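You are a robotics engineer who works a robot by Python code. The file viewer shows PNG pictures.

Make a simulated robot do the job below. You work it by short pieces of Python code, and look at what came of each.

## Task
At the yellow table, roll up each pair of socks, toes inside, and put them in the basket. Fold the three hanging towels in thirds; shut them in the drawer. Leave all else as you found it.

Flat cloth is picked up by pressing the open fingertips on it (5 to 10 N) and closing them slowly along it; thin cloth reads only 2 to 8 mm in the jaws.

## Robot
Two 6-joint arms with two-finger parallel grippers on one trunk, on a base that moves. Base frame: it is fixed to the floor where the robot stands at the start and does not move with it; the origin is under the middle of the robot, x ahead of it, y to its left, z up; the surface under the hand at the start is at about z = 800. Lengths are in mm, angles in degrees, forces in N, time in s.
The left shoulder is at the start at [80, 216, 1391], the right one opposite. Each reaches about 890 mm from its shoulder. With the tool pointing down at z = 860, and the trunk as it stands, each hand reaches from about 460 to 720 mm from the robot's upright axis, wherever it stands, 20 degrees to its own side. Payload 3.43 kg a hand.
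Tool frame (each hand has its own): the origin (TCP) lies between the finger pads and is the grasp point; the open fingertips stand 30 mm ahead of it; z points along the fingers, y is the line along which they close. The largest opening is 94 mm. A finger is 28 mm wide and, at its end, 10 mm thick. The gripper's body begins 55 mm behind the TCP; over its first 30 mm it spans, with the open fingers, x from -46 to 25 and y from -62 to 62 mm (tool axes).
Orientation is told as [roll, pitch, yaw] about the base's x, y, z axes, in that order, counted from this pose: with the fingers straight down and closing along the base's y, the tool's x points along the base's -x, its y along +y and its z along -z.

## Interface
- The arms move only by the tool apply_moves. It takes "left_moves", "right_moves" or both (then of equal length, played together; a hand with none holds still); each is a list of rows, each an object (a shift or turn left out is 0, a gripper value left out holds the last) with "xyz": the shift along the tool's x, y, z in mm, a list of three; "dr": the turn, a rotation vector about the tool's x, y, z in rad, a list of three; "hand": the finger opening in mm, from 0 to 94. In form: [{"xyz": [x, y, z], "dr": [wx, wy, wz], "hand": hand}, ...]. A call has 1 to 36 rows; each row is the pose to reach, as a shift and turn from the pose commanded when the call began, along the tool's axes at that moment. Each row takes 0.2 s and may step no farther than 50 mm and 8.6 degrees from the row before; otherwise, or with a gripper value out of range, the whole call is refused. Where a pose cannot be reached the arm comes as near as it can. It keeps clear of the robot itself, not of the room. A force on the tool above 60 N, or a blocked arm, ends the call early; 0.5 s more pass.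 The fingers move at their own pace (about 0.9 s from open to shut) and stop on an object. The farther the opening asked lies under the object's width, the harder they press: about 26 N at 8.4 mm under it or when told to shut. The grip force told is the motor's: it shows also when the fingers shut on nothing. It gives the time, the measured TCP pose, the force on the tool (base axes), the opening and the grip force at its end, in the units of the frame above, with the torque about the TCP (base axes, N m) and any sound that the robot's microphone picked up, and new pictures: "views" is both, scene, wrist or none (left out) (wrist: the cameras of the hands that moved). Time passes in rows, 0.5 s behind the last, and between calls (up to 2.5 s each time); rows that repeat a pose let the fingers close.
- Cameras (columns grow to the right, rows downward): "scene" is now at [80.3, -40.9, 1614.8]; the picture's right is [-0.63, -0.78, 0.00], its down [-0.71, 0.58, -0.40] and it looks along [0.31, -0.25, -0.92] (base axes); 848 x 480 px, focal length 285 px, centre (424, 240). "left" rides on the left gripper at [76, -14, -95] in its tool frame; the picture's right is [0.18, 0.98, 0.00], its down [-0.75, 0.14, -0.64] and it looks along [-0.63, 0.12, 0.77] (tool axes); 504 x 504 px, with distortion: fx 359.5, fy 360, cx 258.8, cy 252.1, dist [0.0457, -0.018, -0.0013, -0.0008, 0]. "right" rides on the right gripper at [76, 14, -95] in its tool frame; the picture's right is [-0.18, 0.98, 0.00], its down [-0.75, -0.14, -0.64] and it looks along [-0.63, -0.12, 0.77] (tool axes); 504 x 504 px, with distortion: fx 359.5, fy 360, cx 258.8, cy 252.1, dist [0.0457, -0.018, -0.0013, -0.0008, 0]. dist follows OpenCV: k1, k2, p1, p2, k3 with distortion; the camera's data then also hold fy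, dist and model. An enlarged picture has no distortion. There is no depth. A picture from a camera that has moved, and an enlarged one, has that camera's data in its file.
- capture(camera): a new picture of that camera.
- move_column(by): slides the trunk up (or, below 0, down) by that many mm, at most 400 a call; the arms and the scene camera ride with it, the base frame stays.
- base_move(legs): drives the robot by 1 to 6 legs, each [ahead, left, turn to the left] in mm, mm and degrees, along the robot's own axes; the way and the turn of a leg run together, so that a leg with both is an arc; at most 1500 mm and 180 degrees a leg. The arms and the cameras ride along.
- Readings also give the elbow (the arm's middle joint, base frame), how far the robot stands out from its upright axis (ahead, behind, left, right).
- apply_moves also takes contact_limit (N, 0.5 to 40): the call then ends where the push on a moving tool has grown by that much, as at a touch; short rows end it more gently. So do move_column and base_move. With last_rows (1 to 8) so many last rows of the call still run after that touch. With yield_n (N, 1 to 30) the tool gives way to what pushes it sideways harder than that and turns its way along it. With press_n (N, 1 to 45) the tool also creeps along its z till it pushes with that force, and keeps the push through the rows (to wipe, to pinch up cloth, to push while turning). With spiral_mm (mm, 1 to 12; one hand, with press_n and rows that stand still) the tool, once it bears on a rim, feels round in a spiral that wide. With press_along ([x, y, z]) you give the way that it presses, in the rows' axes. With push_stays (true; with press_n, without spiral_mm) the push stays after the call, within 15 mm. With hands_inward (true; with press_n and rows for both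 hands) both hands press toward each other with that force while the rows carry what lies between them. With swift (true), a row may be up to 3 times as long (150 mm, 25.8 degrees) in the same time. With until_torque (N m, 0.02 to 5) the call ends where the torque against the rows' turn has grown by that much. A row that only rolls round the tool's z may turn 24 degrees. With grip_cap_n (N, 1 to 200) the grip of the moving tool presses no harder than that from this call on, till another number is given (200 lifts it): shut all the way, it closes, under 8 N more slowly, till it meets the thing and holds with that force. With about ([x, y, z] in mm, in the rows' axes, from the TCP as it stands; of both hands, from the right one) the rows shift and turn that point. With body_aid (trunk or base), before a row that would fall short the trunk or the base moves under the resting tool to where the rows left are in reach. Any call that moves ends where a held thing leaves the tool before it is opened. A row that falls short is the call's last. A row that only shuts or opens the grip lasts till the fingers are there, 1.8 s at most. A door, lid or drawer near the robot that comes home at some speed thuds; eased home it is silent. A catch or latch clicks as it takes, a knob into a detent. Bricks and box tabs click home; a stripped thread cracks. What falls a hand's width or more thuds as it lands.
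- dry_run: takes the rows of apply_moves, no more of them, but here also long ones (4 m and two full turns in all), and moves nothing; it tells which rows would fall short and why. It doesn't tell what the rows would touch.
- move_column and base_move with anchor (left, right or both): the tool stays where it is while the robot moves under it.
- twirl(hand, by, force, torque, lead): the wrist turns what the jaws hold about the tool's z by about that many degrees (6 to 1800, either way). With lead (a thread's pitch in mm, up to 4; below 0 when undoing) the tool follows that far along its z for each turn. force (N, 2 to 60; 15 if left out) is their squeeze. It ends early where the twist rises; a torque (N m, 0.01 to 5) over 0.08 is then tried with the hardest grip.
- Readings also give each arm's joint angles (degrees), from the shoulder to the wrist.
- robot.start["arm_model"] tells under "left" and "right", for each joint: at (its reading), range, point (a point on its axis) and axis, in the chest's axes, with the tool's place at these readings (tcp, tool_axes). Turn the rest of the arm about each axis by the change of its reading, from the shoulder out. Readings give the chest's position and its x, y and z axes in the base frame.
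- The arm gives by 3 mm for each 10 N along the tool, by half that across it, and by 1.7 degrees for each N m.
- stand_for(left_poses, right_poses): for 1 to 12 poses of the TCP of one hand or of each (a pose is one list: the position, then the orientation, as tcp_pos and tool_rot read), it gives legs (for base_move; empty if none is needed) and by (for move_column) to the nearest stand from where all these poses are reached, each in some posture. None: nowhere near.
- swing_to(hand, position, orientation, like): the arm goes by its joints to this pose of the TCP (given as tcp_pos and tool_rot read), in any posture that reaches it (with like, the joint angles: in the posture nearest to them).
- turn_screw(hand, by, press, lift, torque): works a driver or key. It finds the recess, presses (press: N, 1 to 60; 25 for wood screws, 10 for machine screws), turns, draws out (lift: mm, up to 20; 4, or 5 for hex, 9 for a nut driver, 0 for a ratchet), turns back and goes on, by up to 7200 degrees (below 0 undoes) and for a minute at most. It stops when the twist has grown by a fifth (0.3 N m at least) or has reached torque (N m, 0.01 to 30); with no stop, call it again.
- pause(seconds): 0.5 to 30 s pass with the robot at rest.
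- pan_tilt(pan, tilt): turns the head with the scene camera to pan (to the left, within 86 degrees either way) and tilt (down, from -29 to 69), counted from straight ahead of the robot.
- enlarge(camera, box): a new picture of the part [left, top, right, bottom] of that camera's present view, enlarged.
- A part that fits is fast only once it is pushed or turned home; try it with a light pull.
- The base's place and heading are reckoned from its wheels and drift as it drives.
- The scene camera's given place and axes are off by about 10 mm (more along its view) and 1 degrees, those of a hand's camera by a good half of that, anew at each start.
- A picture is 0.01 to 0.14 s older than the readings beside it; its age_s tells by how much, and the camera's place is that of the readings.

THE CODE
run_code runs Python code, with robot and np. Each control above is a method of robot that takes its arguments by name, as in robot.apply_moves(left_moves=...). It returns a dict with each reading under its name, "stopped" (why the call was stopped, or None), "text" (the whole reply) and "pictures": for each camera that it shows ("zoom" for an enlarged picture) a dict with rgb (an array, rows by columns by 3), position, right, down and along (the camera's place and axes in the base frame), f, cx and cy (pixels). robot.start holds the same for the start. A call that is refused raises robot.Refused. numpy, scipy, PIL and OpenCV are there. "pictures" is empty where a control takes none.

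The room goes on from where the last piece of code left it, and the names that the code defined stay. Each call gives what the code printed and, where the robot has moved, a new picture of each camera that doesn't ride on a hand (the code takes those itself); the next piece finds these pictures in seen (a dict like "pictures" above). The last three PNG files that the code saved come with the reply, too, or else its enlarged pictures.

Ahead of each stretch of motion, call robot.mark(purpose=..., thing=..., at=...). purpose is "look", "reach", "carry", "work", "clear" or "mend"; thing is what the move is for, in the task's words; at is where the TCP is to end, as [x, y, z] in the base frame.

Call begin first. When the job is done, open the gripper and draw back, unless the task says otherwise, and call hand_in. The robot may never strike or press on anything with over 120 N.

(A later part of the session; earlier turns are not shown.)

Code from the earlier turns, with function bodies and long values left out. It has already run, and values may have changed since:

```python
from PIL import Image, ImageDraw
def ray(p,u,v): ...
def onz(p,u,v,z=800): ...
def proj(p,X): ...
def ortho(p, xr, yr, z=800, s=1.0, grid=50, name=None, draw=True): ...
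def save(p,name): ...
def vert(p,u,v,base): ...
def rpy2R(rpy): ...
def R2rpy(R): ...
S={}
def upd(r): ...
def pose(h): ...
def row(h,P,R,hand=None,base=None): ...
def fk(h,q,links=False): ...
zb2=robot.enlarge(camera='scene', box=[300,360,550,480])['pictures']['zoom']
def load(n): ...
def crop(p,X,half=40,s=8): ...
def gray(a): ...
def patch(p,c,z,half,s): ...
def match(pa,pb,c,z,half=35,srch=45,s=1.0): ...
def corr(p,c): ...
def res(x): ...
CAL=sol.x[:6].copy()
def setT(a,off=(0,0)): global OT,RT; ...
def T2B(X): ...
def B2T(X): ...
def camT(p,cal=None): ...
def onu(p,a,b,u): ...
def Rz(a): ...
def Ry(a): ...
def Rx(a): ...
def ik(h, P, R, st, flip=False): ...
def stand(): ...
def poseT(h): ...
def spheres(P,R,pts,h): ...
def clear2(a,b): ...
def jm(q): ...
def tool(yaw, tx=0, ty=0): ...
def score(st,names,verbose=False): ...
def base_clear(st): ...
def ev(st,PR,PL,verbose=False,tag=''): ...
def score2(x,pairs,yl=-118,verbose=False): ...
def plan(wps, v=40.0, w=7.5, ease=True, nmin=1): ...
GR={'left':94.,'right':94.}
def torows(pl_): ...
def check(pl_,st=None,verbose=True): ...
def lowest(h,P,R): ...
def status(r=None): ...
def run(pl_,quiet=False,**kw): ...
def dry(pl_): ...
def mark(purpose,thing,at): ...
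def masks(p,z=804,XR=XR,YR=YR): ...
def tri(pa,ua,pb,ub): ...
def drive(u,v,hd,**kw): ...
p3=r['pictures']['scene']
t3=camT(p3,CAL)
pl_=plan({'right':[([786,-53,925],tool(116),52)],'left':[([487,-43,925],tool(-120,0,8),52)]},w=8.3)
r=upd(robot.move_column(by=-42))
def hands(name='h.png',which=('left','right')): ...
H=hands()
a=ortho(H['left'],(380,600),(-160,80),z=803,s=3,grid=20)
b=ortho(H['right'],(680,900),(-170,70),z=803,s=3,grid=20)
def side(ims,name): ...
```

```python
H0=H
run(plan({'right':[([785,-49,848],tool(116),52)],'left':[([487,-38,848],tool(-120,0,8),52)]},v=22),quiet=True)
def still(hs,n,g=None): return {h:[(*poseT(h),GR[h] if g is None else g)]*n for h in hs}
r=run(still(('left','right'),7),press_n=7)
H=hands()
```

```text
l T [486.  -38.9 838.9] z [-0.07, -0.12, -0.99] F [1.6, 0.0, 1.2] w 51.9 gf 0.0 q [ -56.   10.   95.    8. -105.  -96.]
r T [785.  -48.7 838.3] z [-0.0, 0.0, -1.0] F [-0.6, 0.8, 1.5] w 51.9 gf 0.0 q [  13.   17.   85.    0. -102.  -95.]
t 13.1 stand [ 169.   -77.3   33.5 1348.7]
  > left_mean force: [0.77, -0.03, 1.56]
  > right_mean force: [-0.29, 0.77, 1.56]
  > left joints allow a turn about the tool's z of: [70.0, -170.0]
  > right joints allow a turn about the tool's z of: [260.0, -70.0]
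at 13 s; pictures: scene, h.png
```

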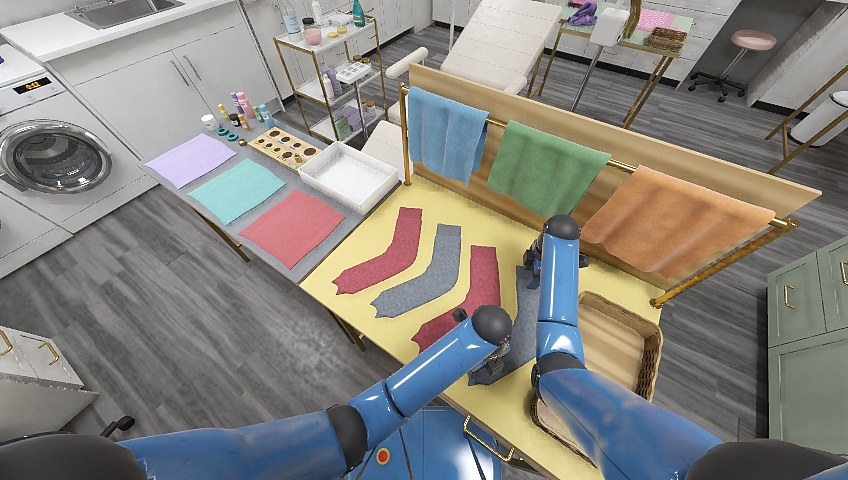

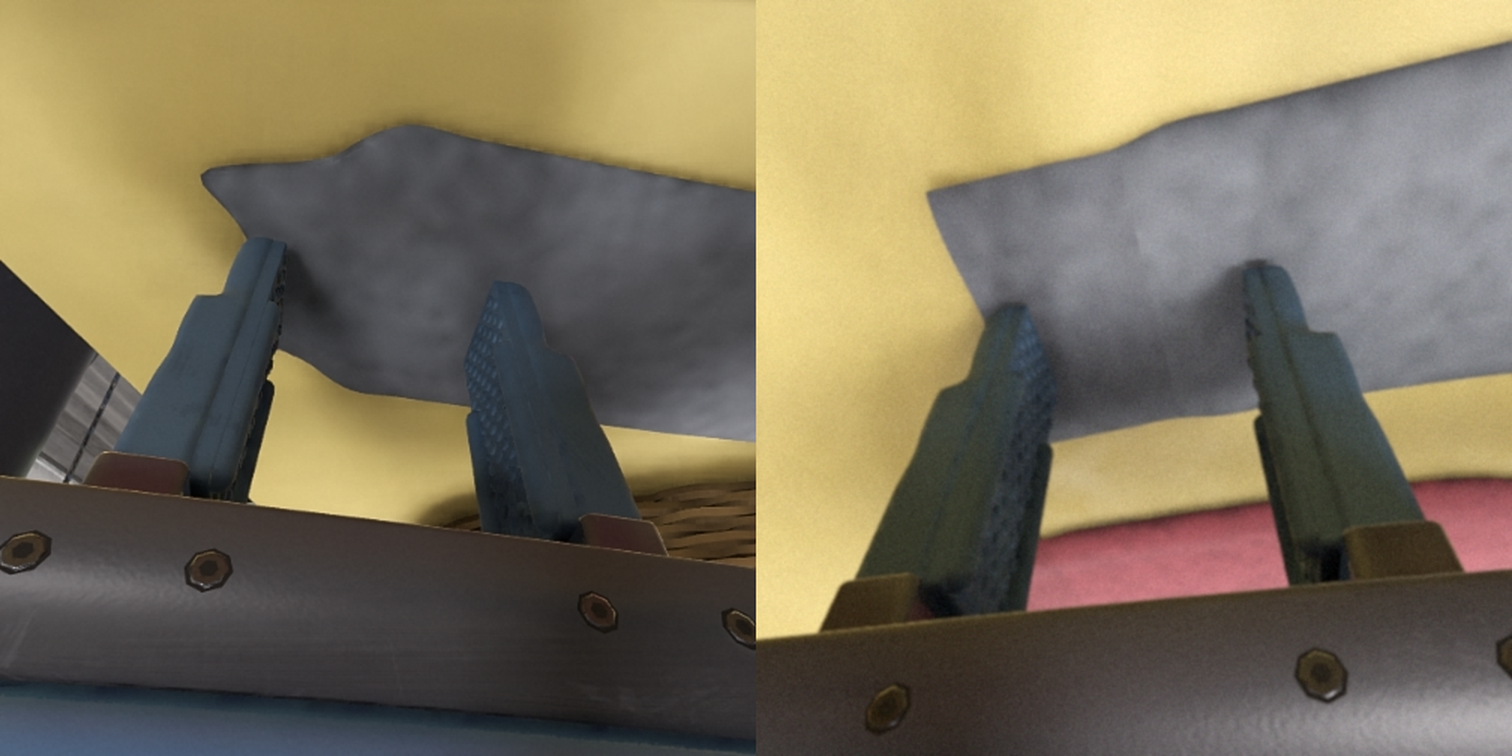

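```python
H1=H
def hv(a): return np.array([np.cos(np.radians(a)),np.sin(np.radians(a)),0])
def pinch_rows(h,shift,g0,pre=3,n=8,post=3):
    P,R=poseT(h); L=[(P,R,g0)]*pre
    gs=list(np.linspace(g0,13,n)[1:])+[0]
    for g in gs: L.append((P+np.array(shift)*(g0-max(g,5))/(g0-5),R,g))
    return L+[L[-1]]*post
mark('work','right grey sock',[764,-59,836])
r=run({'left':pinch_rows('left',23*hv(-30),52),'right':pinch_rows('right',-23*hv(26),52)},press_n=7)
H=hands()
```

```text
l T [505.2 -51.  833.9] z [-0.06, -0.12, -0.99] F [-0.6, 1.0, 6.6] w 4.8 gf 4.7 q [ -57.   13.   89.    8. -103.  -95.]
r T [764.8 -58.  832.5] z [0.0, 0.0, -1.0] F [1.9, 1.6, 7.1] w 5.3 gf 3.4 q [  13.   13.   89.    0. -102.  -95.]
t 16.0 stand [ 168.   -77.2   33.5 1348.6]
  > left_mean force: [-0.57, 1.35, 7.47]
  > right_mean force: [2.19, 1.03, 7.04]
  > left joints allow a turn about the tool's z of: [70.0, -150.0]
  > right joints allow a turn about the tool's z of: [260.0, -70.0]
at 16 s; pictures: scene, h.png
```

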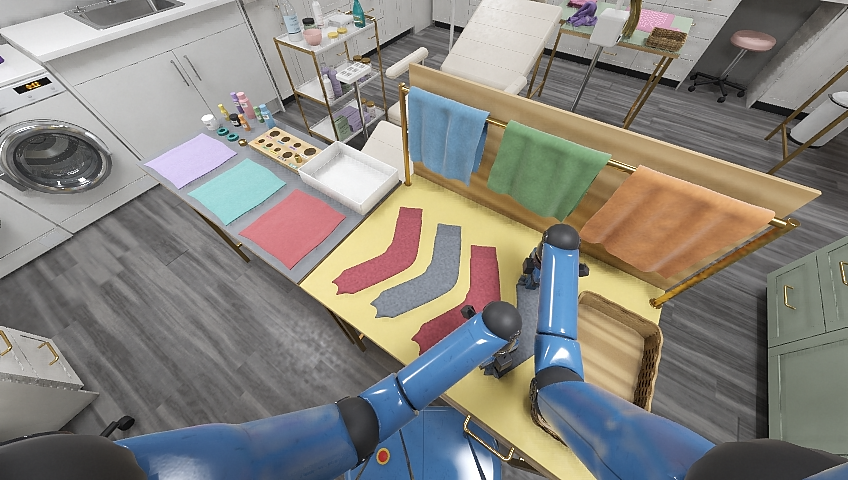

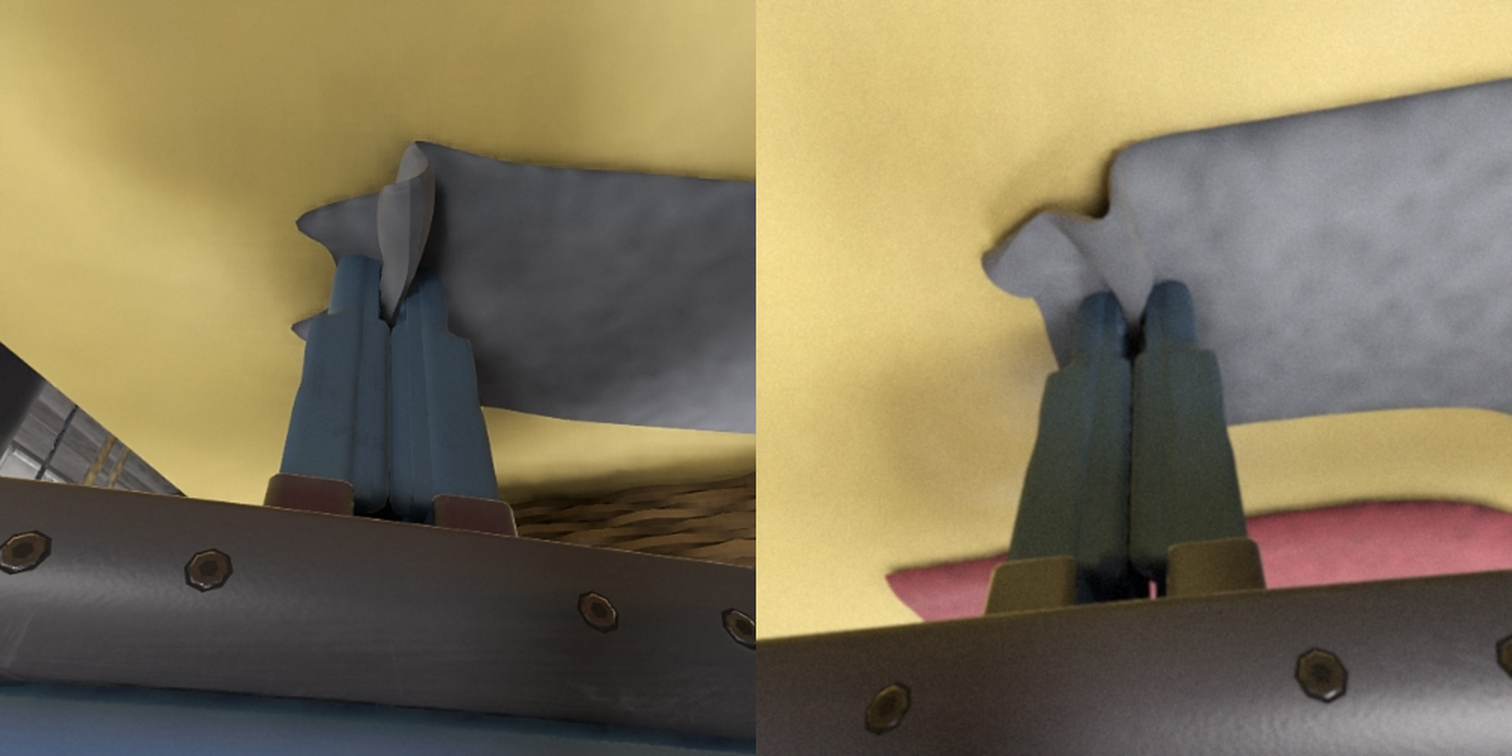

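```python
def toRobot(X,st): return Rz(st[2]).T@(np.array(X)-[st[0],st[1],0])
st0=(0,0,14.1); stn=stand()
tb2=camT(zb2,CAL)
def wire_plane(a,b):
    o,d1=ray(tb2,*a);_,d2=ray(tb2,*b); o=toRobot(o,st0); n=Rz(st0[2]).T@np.cross(d1,d2); return o,n
o,n=wire_plane((565,328),(620,480))
for uv in((147,275),(100,380),(57,478),(140,278),(103,322)):
    c,d=ray(H0['left'],uv[0]/1.5,uv[1]/1.5); c=toRobot(c,stn); d=Rz(stn[2]).T@d
    print(uv,c+d*((o-c)@n)/(d@n))
for uv in((135,258),(70,365),(10,470)):
    c,d=ray(H0['left'],uv[0]/1.5,uv[1]/1.5); c=toRobot(c,stn); d=Rz(stn[2]).T@d
    print('dark edge',uv,[ (c+d*(z-c[2])/d[2]).round(0).tolist() for z in(300,600,800)])
zz=robot.enlarge(camera='scene', box=[340,360,560,480])
```

```text
(147, 275) [182.6 -93.9 788. ]
(100, 380) [160.4 -96.6 829.3]
(57, 478) [140.9 -99.4 862.9]
(140, 278) [185.2 -92.2 794.1]
(103, 322) [185.4 -88.4 823.1]
dark edge (135, 258) [[-269.0, -71.0, 300.0], [12.0, -81.0, 600.0], [199.0, -88.0, 800.0]]
dark edge (70, 365) [[-580.0, -54.0, 300.0], [-159.0, -72.0, 600.0], [121.0, -84.0, 800.0]]
dark edge (10, 470) [[-1046.0, -38.0, 300.0], [-416.0, -63.0, 600.0], [4.0, -80.0, 800.0]]
at 16 s; pictures: 091_zoom.png
```

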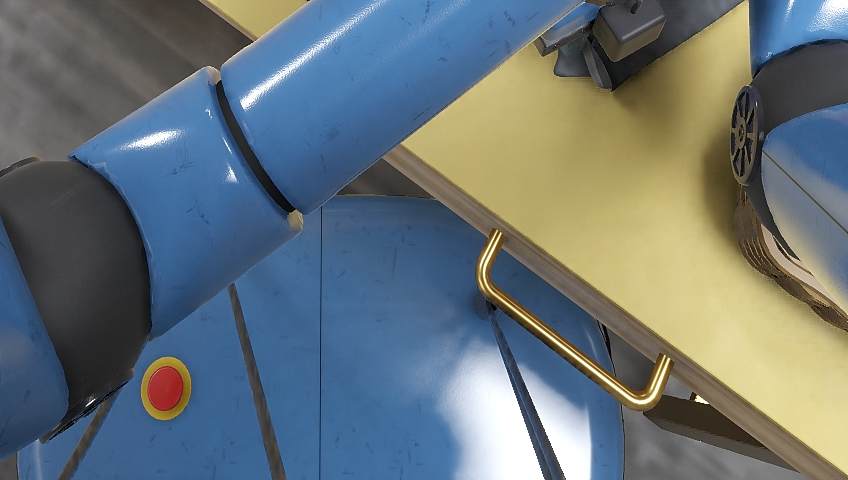

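```python
PR,_=poseT('right');PL,_=poseT('left')
mark('carry','right grey sock',[767,229,840])
pl_=plan({'right':[(PR+[0,3,25],tool(116,-3,0),0),(PR+[0,45,135],tool(116,-20,10),0)],'left':[(PL+[0,3,25],tool(-120,3,8),0),(PL+[0,45,135],tool(-120,20,2),0)]},v=25)
check(pl_); run(pl_); H=hands()
```

```text
left rows 7 joint margins [ 51.  73.  25. 156.   6.  73.] slack 158 elbow low 938 body low 897
right rows 7 joint margins [ 94.  77.  33. 152.   8.  77.] slack 158 elbow low 945 body low 899
arm-arm 22
l T [505.8  -5.7 966.9] z [0.27, -0.2, -0.94] F [0.1, 0.0, -0.3] w 4.8 gf 4.5 q [ -52.    7.  122.    6. -109.  -99.]
r T [764.5 -13.7 964.6] z [0.22, 0.31, -0.93] F [-0.6, 0.7, 0.3] w 3.4 gf 26.4 q [  13.   12.  114.   13. -106.  -92.]
t 17.8 stand [ 169.   -77.1   33.5 1348.6]
  > left joints allow a turn about the tool's z of: [70.0, -270.0]
  > right joints allow a turn about the tool's z of: [260.0, -80.0]
at 18 s; pictures: scene, h.png
```

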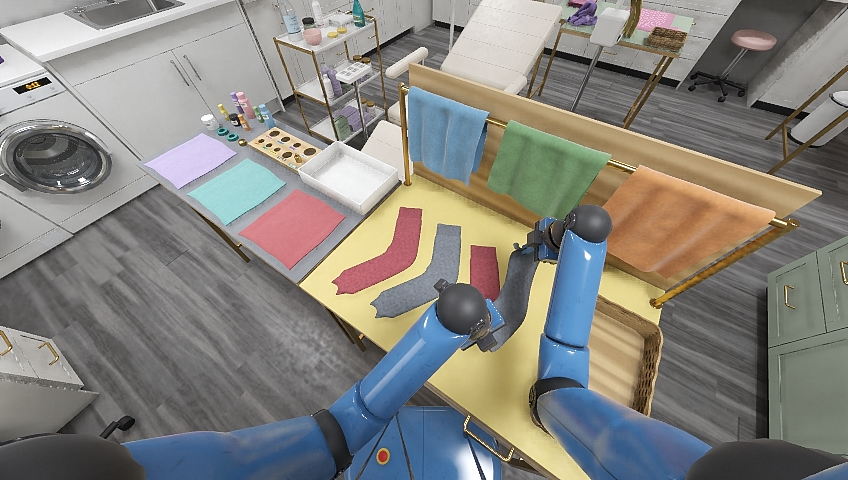

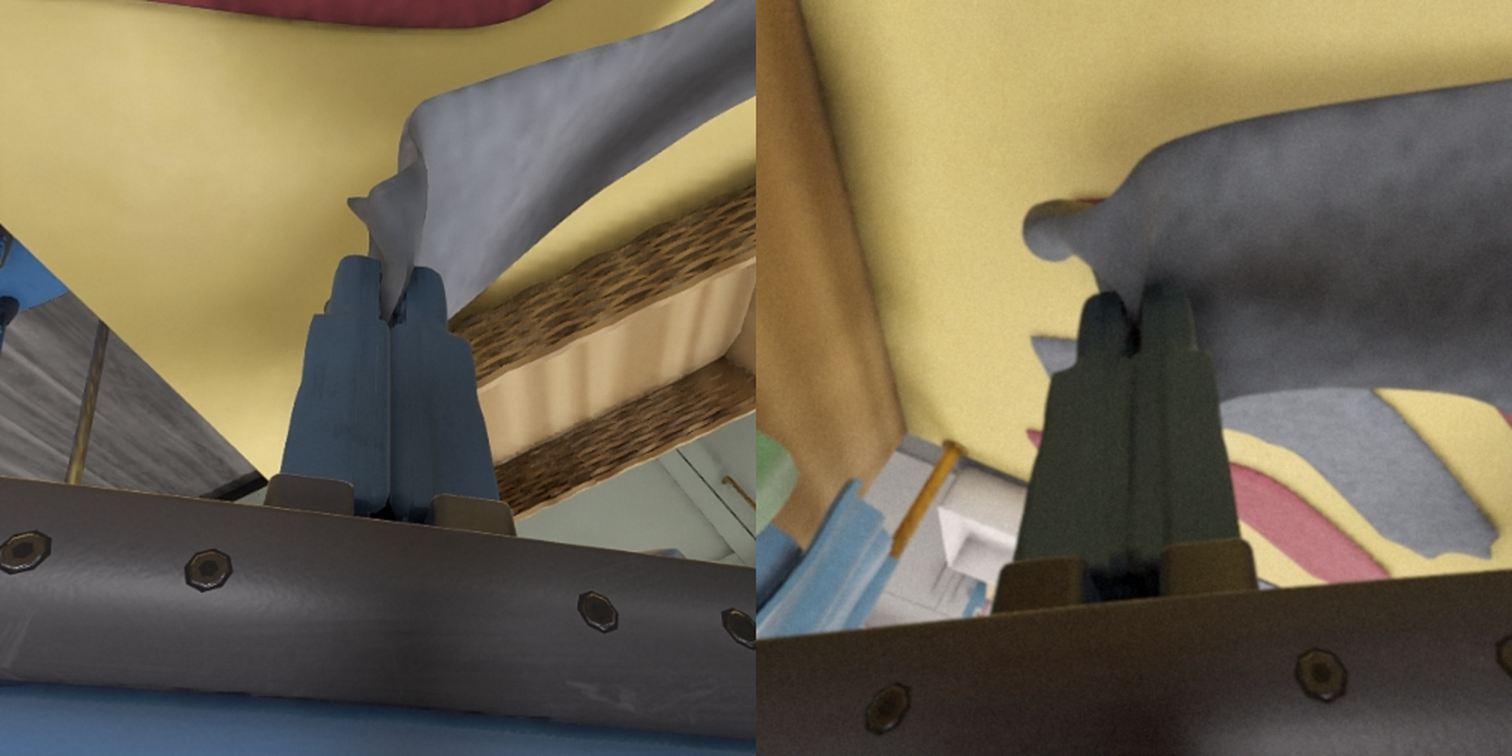

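```python
r=drive(182,10,48)
p4=r['pictures']['scene']; t4=camT(p4,CAL)
H=hands()
ortho(t4,(300,1000),(-250,600),z=805,s=1.3,name='o.png')
```

```text
l T [492.3 164.3 966.4] z [0.32, -0.13, -0.94] F [-0.4, 0.4, 2.7] w 4.8 gf 4.0 q [ -52.    6.  122.    6. -109.  -99.]
r T [745.1 220.7 964.2] z [0.14, 0.35, -0.93] F [-1.7, 1.5, 0.1] w 3.4 gf 26.5 q [  13.   12.  114.   13. -106.  -92.]
t 20.2 stand [ 183.6   12.3   47.9 1348.7]
at 21 s; pictures: scene, h.png, o.png
```

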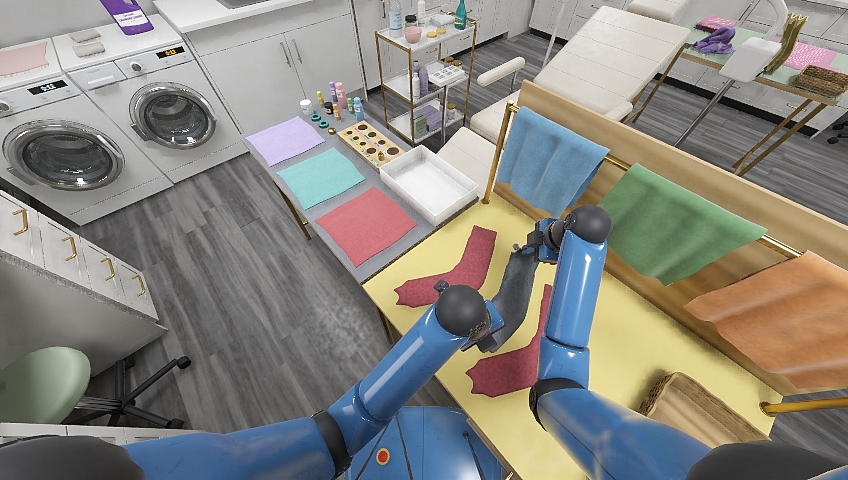

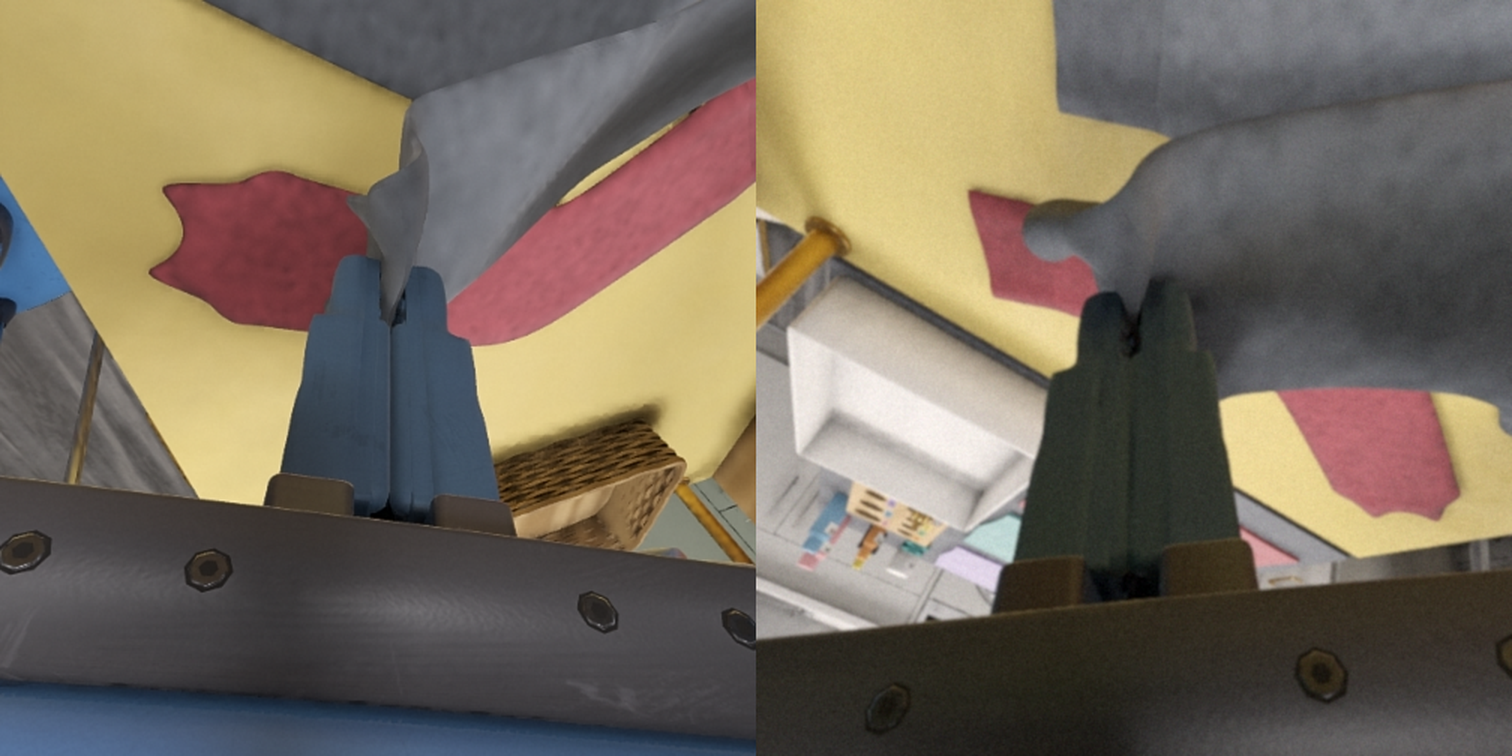

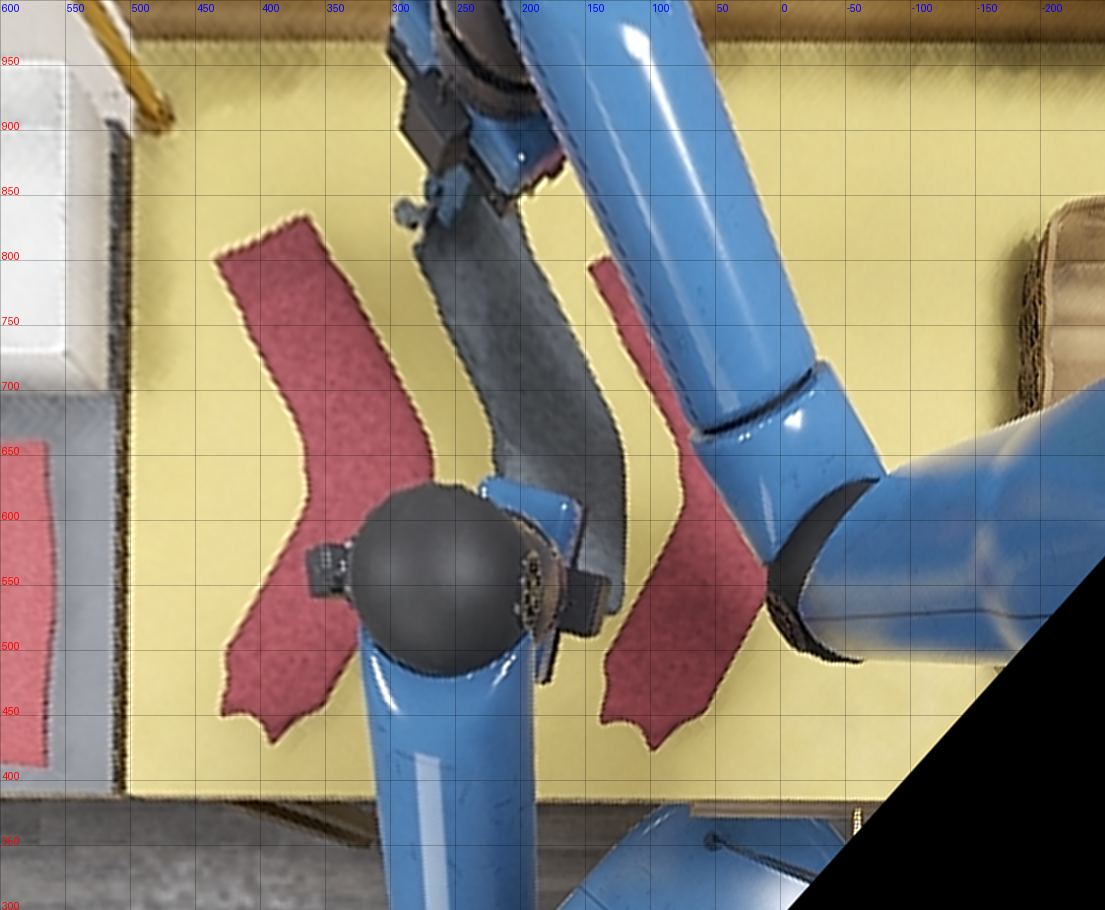

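```python
pl_=plan({'right':[([764,205,918],tool(116,-12,5),0),([767,221,866],tool(116,-3,0),0),([767,228,843],tool(116),0)],
          'left':[([505,203,918],tool(-120,10,2),0),([509,231,866],tool(-120,2,0),0),([509,241,843],tool(-120),0)]},v=22)
check(pl_); run(pl_); H=hands()
zz=camT(robot.enlarge(camera='scene', box=[390,220,570,400])['pictures']['zoom'],CAL)
ortho(zz,(380,900),(50,450),z=808,s=1.6,name='o.png')
```

```text
left rows 8 joint margins [ 56.  73.  28. 156.   4.  49.] slack 157 elbow low 939 body low 898
right rows 8 joint margins [ 94.  78.  35. 153.   9.  82.] slack 120 elbow low 946 body low 898
arm-arm 48
l T [509.5 241.2 843.2] z [0.0, -0.0, -1.0] F [2.0, -1.6, 1.0] w 4.8 gf 4.4 q [ -44.   13.   92.    0. -105. -123.]
r T [766.9 228.1 843.5] z [0.0, -0.0, -1.0] F [1.3, -0.4, 0.5] w 3.4 gf 26.0 q [   8.   20.   82.   -0. -102.  -77.]
t 23.7 stand [ 184.    12.1   47.9 1348.7]
  > left joints allow a turn about the tool's z of: [40.0, -290.0]
  > right joints allow a turn about the tool's z of: [240.0, -90.0]
at 24 s; pictures: scene, h.png, o.png
```

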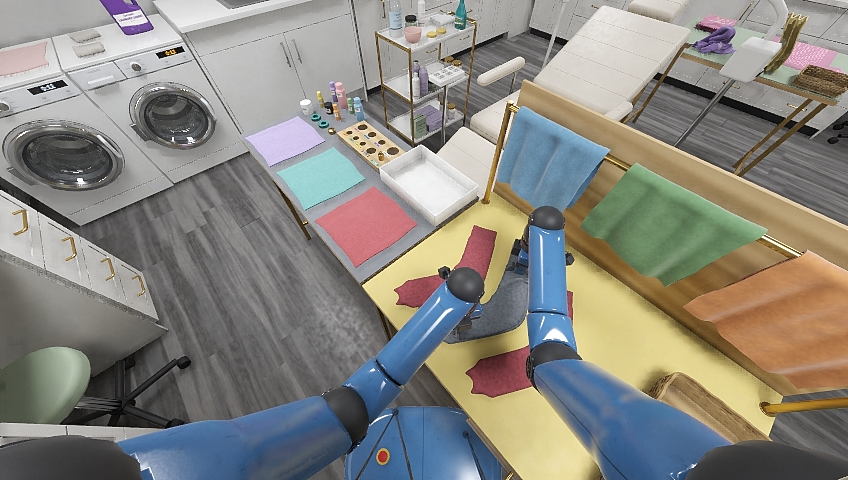

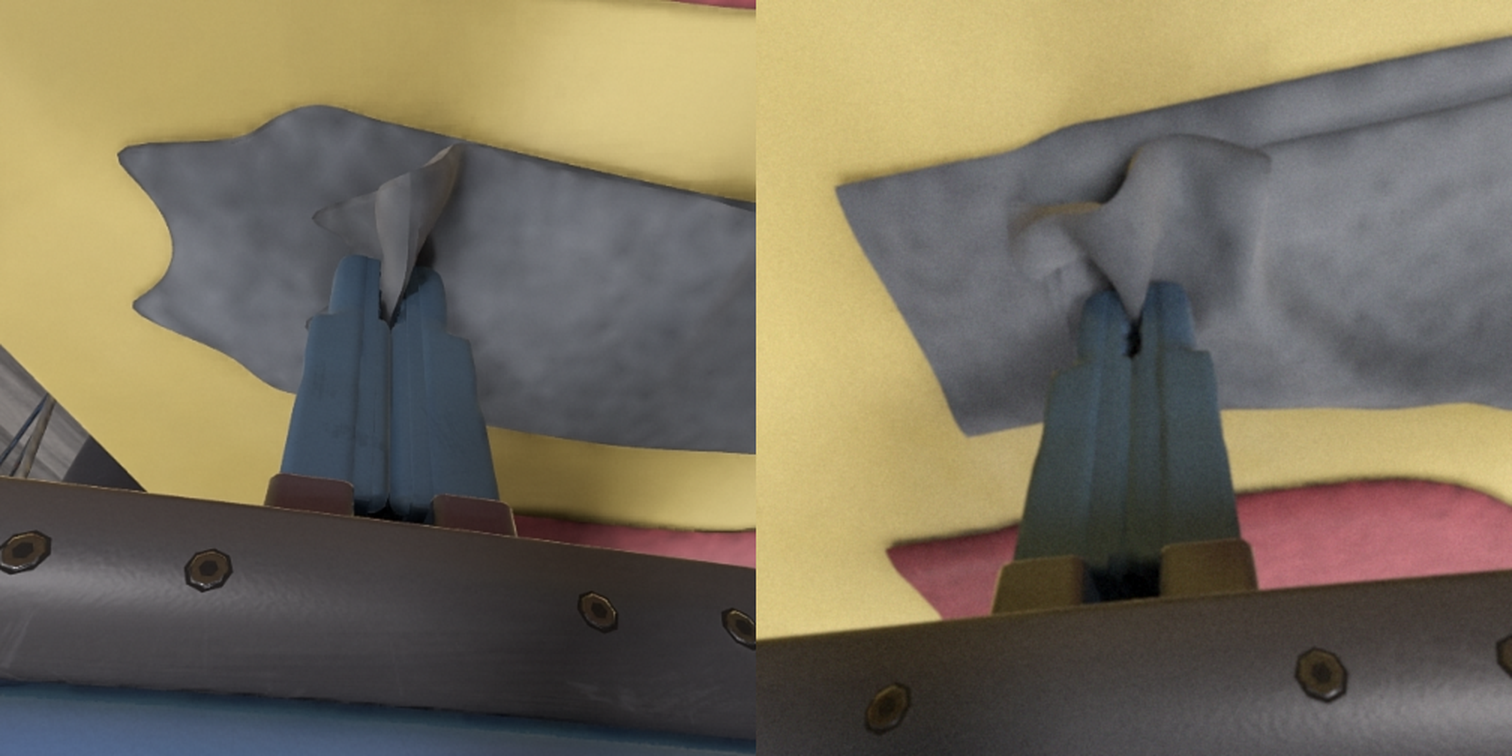

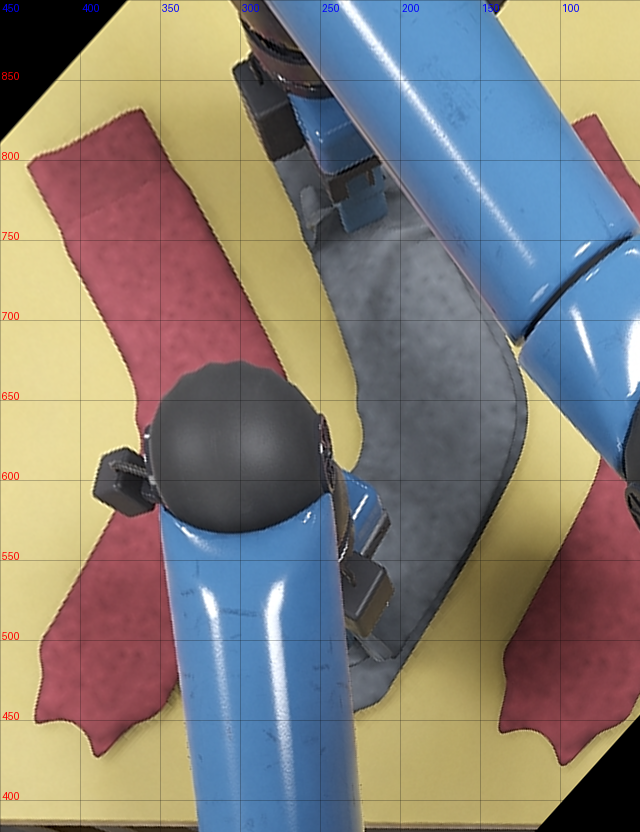

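```python
mark('clear','grey socks',[790,239,880])
PR,RR=poseT('right');PL,RL=poseT('left')
pl_={'right':[(PR+hv(26)*d+[0,0,-3],RR,g) for d,g in((6,0),(10,14),(16,26),(22,38),(28,50),(30,56),(30,56))],
     'left':[(PL-hv(-30)*d+[0,0,-3],RL,g) for d,g in((2,0),(6,14),(12,26),(18,38),(24,50),(26,56),(26,56))]}
run(pl_,quiet=True)
PR,RR=poseT('right');PL,RL=poseT('left')
mark('reach','right red sock',[778,95,833])
pl_=plan({'right':[(PR+[0,-10,40],RR,56),([779,96,882],tool(117),52)],'left':[(PL+[0,-10,40],RL,56),([477,98,882],tool(-120,0,8),52)]},v=35)
check(pl_); run(pl_); H=hands()
def scene(box=None):
    if box is None: return camT(robot.capture(camera='scene')['pictures']['scene'],CAL)
    return camT(robot.enlarge(camera='scene',box=box)['pictures']['zoom'],CAL)
zz=scene([380,210,570,400])
a=ortho(H['left'],(380,600),(-20,220),z=805,s=2,grid=20); b=ortho(H['right'],(680,900),(-20,220),z=805,s=2,grid=20)
side([ortho(zz,(380,900),(50,470),z=808,s=1.5),a,b],'o.png')
```

```text
left rows 7 joint margins [ 46.  76.  45. 156.   1.  47.] slack 184 elbow low 942 body low 912
right rows 7 joint margins [ 83.  78.  46. 164.   3.  79.] slack 103 elbow low 946 body low 913
arm-arm 26
l T [479.2 127.8 882.2] z [-0.06, -0.1, -0.99] F [-0.4, 0.2, 1.9] w 53.1 gf 0.0 q [ -57.   12.  100.    7. -114. -108.]
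r T [780.2 109.9 881.1] z [-0.0, 0.0, -1.0] F [-0.2, 1.1, 0.3] w 53.3 gf 0.1 q [  22.   13.   99.    0. -112.  -91.]
t 27.0 stand [ 184.    12.7   47.9 1348.7]
  > left hand out of reach, approached as far as the arm can: row 6 (row 6: the arm would meet the robot's body; short by 14.0 mm and 1.0 degrees)
  > left joints allow a turn about the tool's z of: [60.0, -280.0]
  > right joints allow a turn about the tool's z of: [260.0, -80.0]
at 27 s; pictures: scene, h.png, o.png
```

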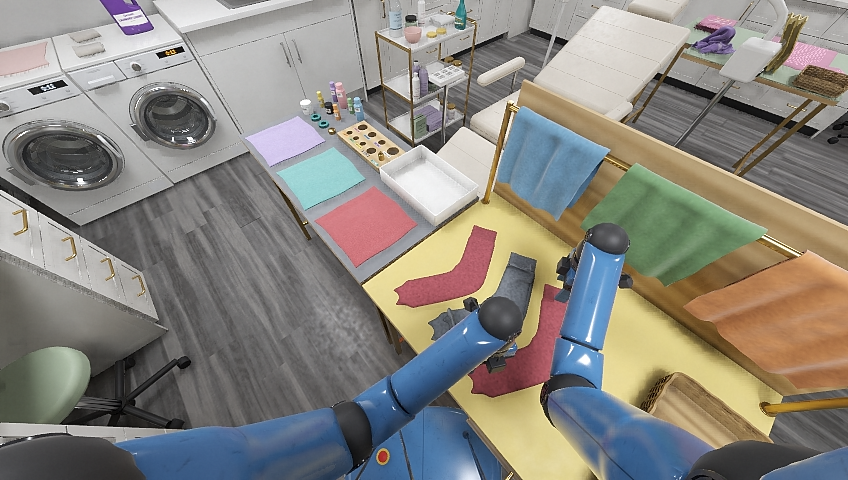

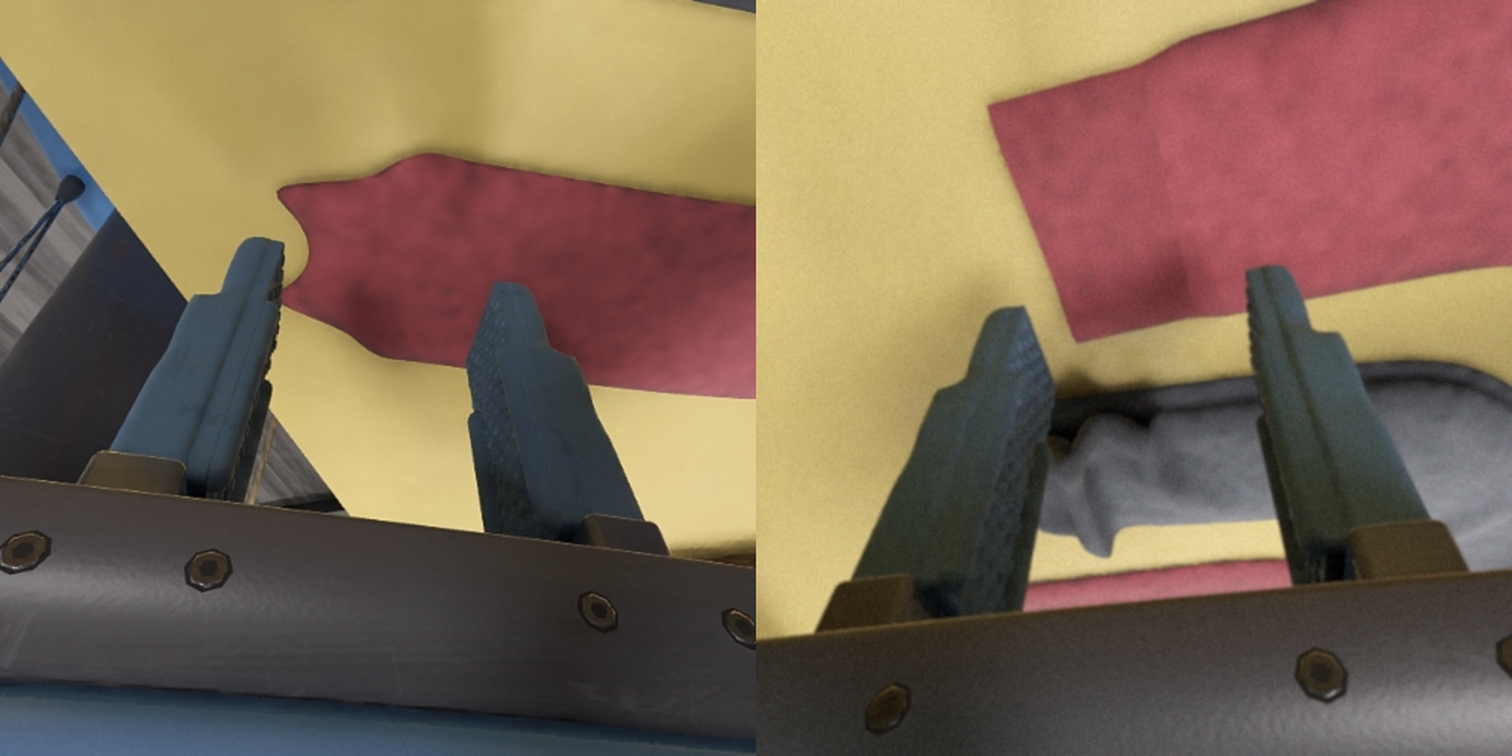

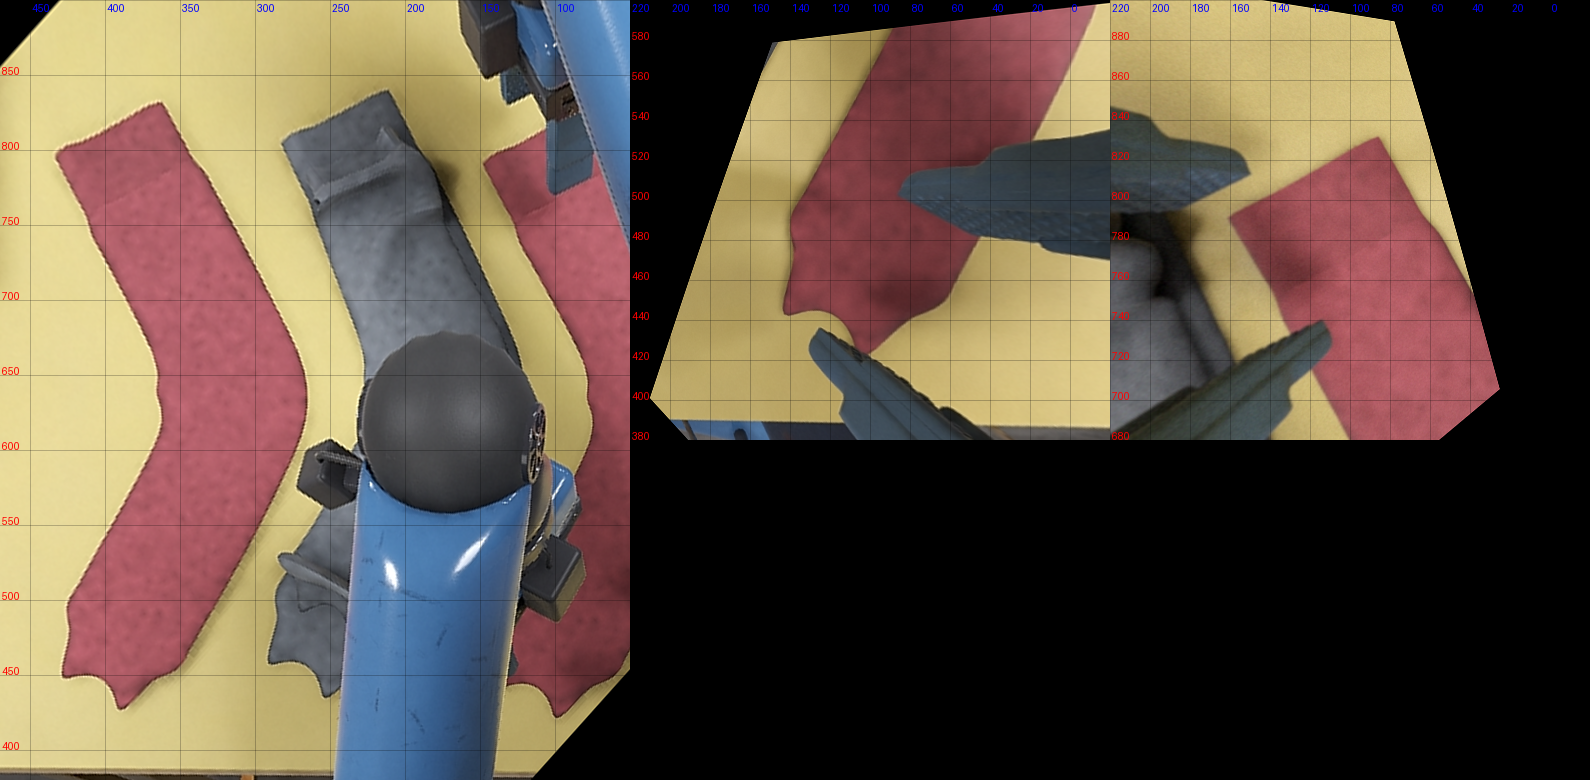

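```python
H2=H
for tl in (8,14,20):
  for tr in (0,8,14):
    pl_=plan({'right':[([777,98,838],tool(117,0,tr),52)],'left':[([479,101,838],tool(-120,0,tl),52)]},v=22)
    print(tl,tr,end=' '); dry(pl_)
print(S['right_elbow'],B2T(S['right_elbow']))
```

```text
8 0 dry: left hand would fall short: row 1, 2, 3, 4 (row 1: the arm would meet the robot's body; short by 10.0 mm and 0.0 degrees; no clear posture reaches the last pose from here; it does with the base -100.0 mm ahead and 0.0 to the left; it does with the tool turned by [-15.0, 0.0, 1.0] degrees about the base axes; with body_aid the robot looks for a place from which the rows are in reach)
8 8 dry: left hand would fall short: row 1, 2, 3, 4 (row 1: the arm would meet the robot's body; short by 10.0 mm and 0.0 degrees; no clear posture reaches the last pose from here; it does with the base -100.0 mm ahead and 0.0 to the left; it does with the tool turned by [-15.0, 0.0, 1.0] degrees about the base axes; with body_aid the robot looks for a place from which the rows are in reach)
8 14 dry: left hand would fall short: row 1, 2, 3, 4 (row 1: the arm would meet the robot's body; short by 10.0 mm and 0.0 degrees; no clear posture reaches the last pose from here; it does with the base -100.0 mm ahead and 0.0 to the left; it does with the tool turned by [-15.0, 0.0, 1.0] degrees about the base axes; with body_aid the robot looks for a place from which the rows are in reach)
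14 0 dry: left hand would fall short: row 1, 2, 3, 4 (row 1: the arm would meet the robot's body; short by 5.0 mm and 1.0 degrees; no clear posture reaches the last pose from here; it does with the base -71.0 mm ahead and 71.0 to the left; it does with the tool turned by [-10.0, -10.0, 4.0] degrees about the base axes; with body_aid the robot looks for a place from which the rows are in reach)
14 8 dry: left hand would fall short: row 1, 2, 3, 4 (row 1: the arm would meet the robot's body; short by 5.0 mm and 1.0 degrees; no clear posture reaches the last pose from here; it does with the base -71.0 mm ahead and 71.0 to the left; it does with the tool turned by [-10.0, -10.0, 4.0] degrees about the base axes; with body_aid the robot looks for a place from which the rows are in reach)
14 14 dry: left hand would fall short: row 1, 2, 3, 4 (row 1: the arm would meet the robot's body; short by 5.0 mm and 1.0 degrees; no clear posture reaches the last pose from here; it does with the base -71.0 mm ahead and 71.0 to the left; it does with the tool turned by [-10.0, -10.0, 4.0] degrees about the base axes; with body_aid the robot looks for a place from which the rows are in reach)
20 0 dry: every row is in reach
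20 8 dry: every row is in reach
20 14 dry: every row is in reach
[481.0, -145.0, 1003.0] [ 501.8  -24.3 1003. ]
at 27 s; pictures: scene
```

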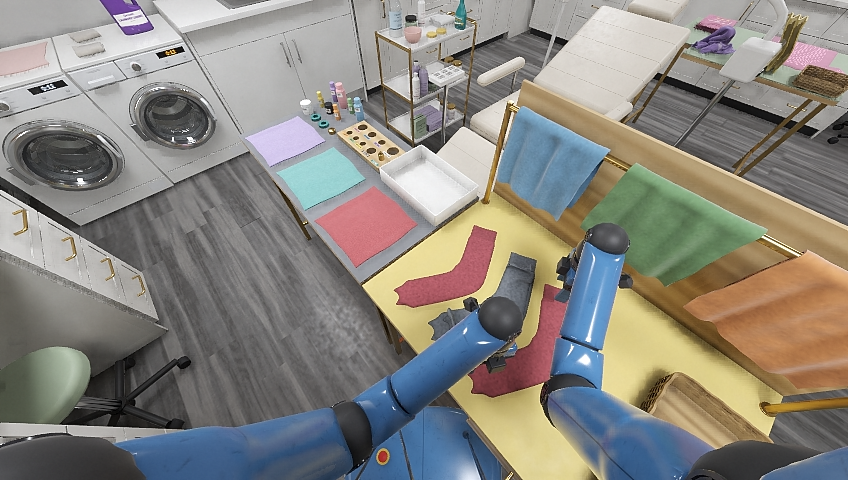

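```python
for tl in (16,18,20,23):
    pl_=plan({'right':[([777,98,860],tool(117),52),([777,98,834],tool(117),52),([757,88,833],tool(117),10)],'left':[([481,108,860],tool(-120,0,tl),52),([481,105,836],tool(-120,0,tl),52),([501,93,835],tool(-120,0,tl),10)]},v=22)
    print(tl,end=' '); dry(pl_); check(pl_)
```

```text
16 dry: left hand would fall short: row 6 (row 6: the arm would meet the robot's body; short by 3.0 mm and 0.0 degrees; another posture of the arm reaches the last pose; with body_aid the robot looks for a place from which the rows are in reach)
left rows 6 joint margins [ 50.  79.  49. 148.   2.  64.] slack 127 elbow low 948 body low 880
right rows 6 joint margins [ 83.  72.  48. 164.   4.  79.] slack 166 elbow low 937 body low 887
arm-arm 44
18 dry: every row is in reach
left rows 6 joint margins [ 50.  79.  50. 146.   1.  64.] slack 123 elbow low 948 body low 879
right rows 6 joint margins [ 83.  72.  48. 164.   4.  79.] slack 166 elbow low 937 body low 887
arm-arm 45
20 dry: every row is in reach
left rows 6 joint margins [ 51.  79.  50. 145.   1.  64.] slack 120 elbow low 948 body low 878
right rows 6 joint margins [ 83.  72.  48. 164.   4.  79.] slack 165 elbow low 937 body low 887
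arm-arm 46
23 dry: every row is in reach
left rows 6 joint margins [ 51.  79.  50. 142.   1.  63.] slack 115 elbow low 948 body low 873
right rows 6 joint margins [ 83.  72.  48. 164.   4.  79.] slack 165 elbow low 937 body low 887
arm-arm 46
at 27 s; pictures: scene
```

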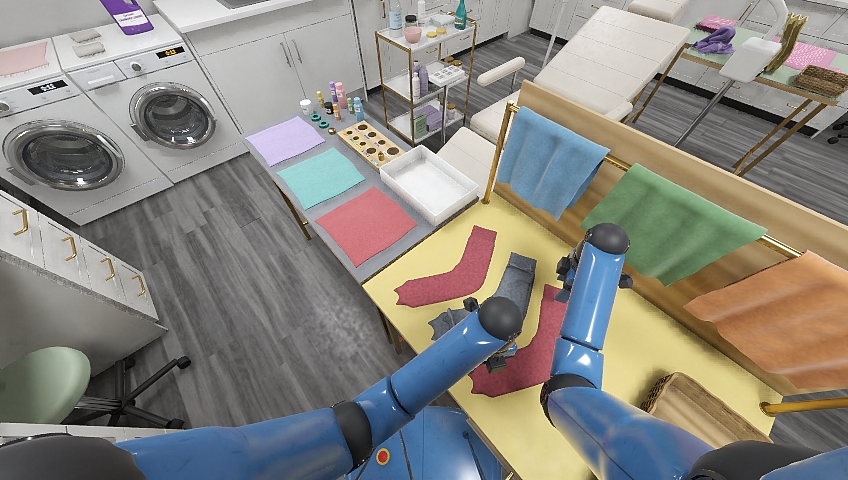

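```python
mark('reach','right red sock',[778,98,833])
run(plan({'right':[([778,99,858],tool(117),46),([778,98,838],tool(117),46)],'left':[([479,108,860],tool(-120,0,19),46),([479,104,841],tool(-120,0,19),46)]},v=22),quiet=True)
mark('work','right red sock',[760,89,833])
r=run({'left':pinch_rows('left',20*hv(-30),46,pre=5,n=7),'right':pinch_rows('right',-20*hv(27),46,pre=5,n=7)},press_n=7)
H=hands()
```

```text
l T [494.9  90.8 835.2] z [-0.16, -0.28, -0.95] F [2.0, 0.2, 7.5] w 3.4 gf 25.0 q [ -56.   16.   84.   18. -106. -108.]
r T [761.   89.  832.7] z [0.01, 0.0, -1.0] F [1.3, 1.6, 7.2] w 5.2 gf 4.1 q [  24.    7.   97.   -0. -104.  -93.]
t 31.6 stand [ 182.5   11.8   47.9 1348.8]
  > left_mean force: [0.53, 1.7, 6.27]
  > right_mean force: [1.67, 1.72, 7.2]
  > left joints allow a turn about the tool's z of: [60.0, -190.0]
  > right joints allow a turn about the tool's z of: [260.0, -70.0]
at 32 s; pictures: scene, h.png
```

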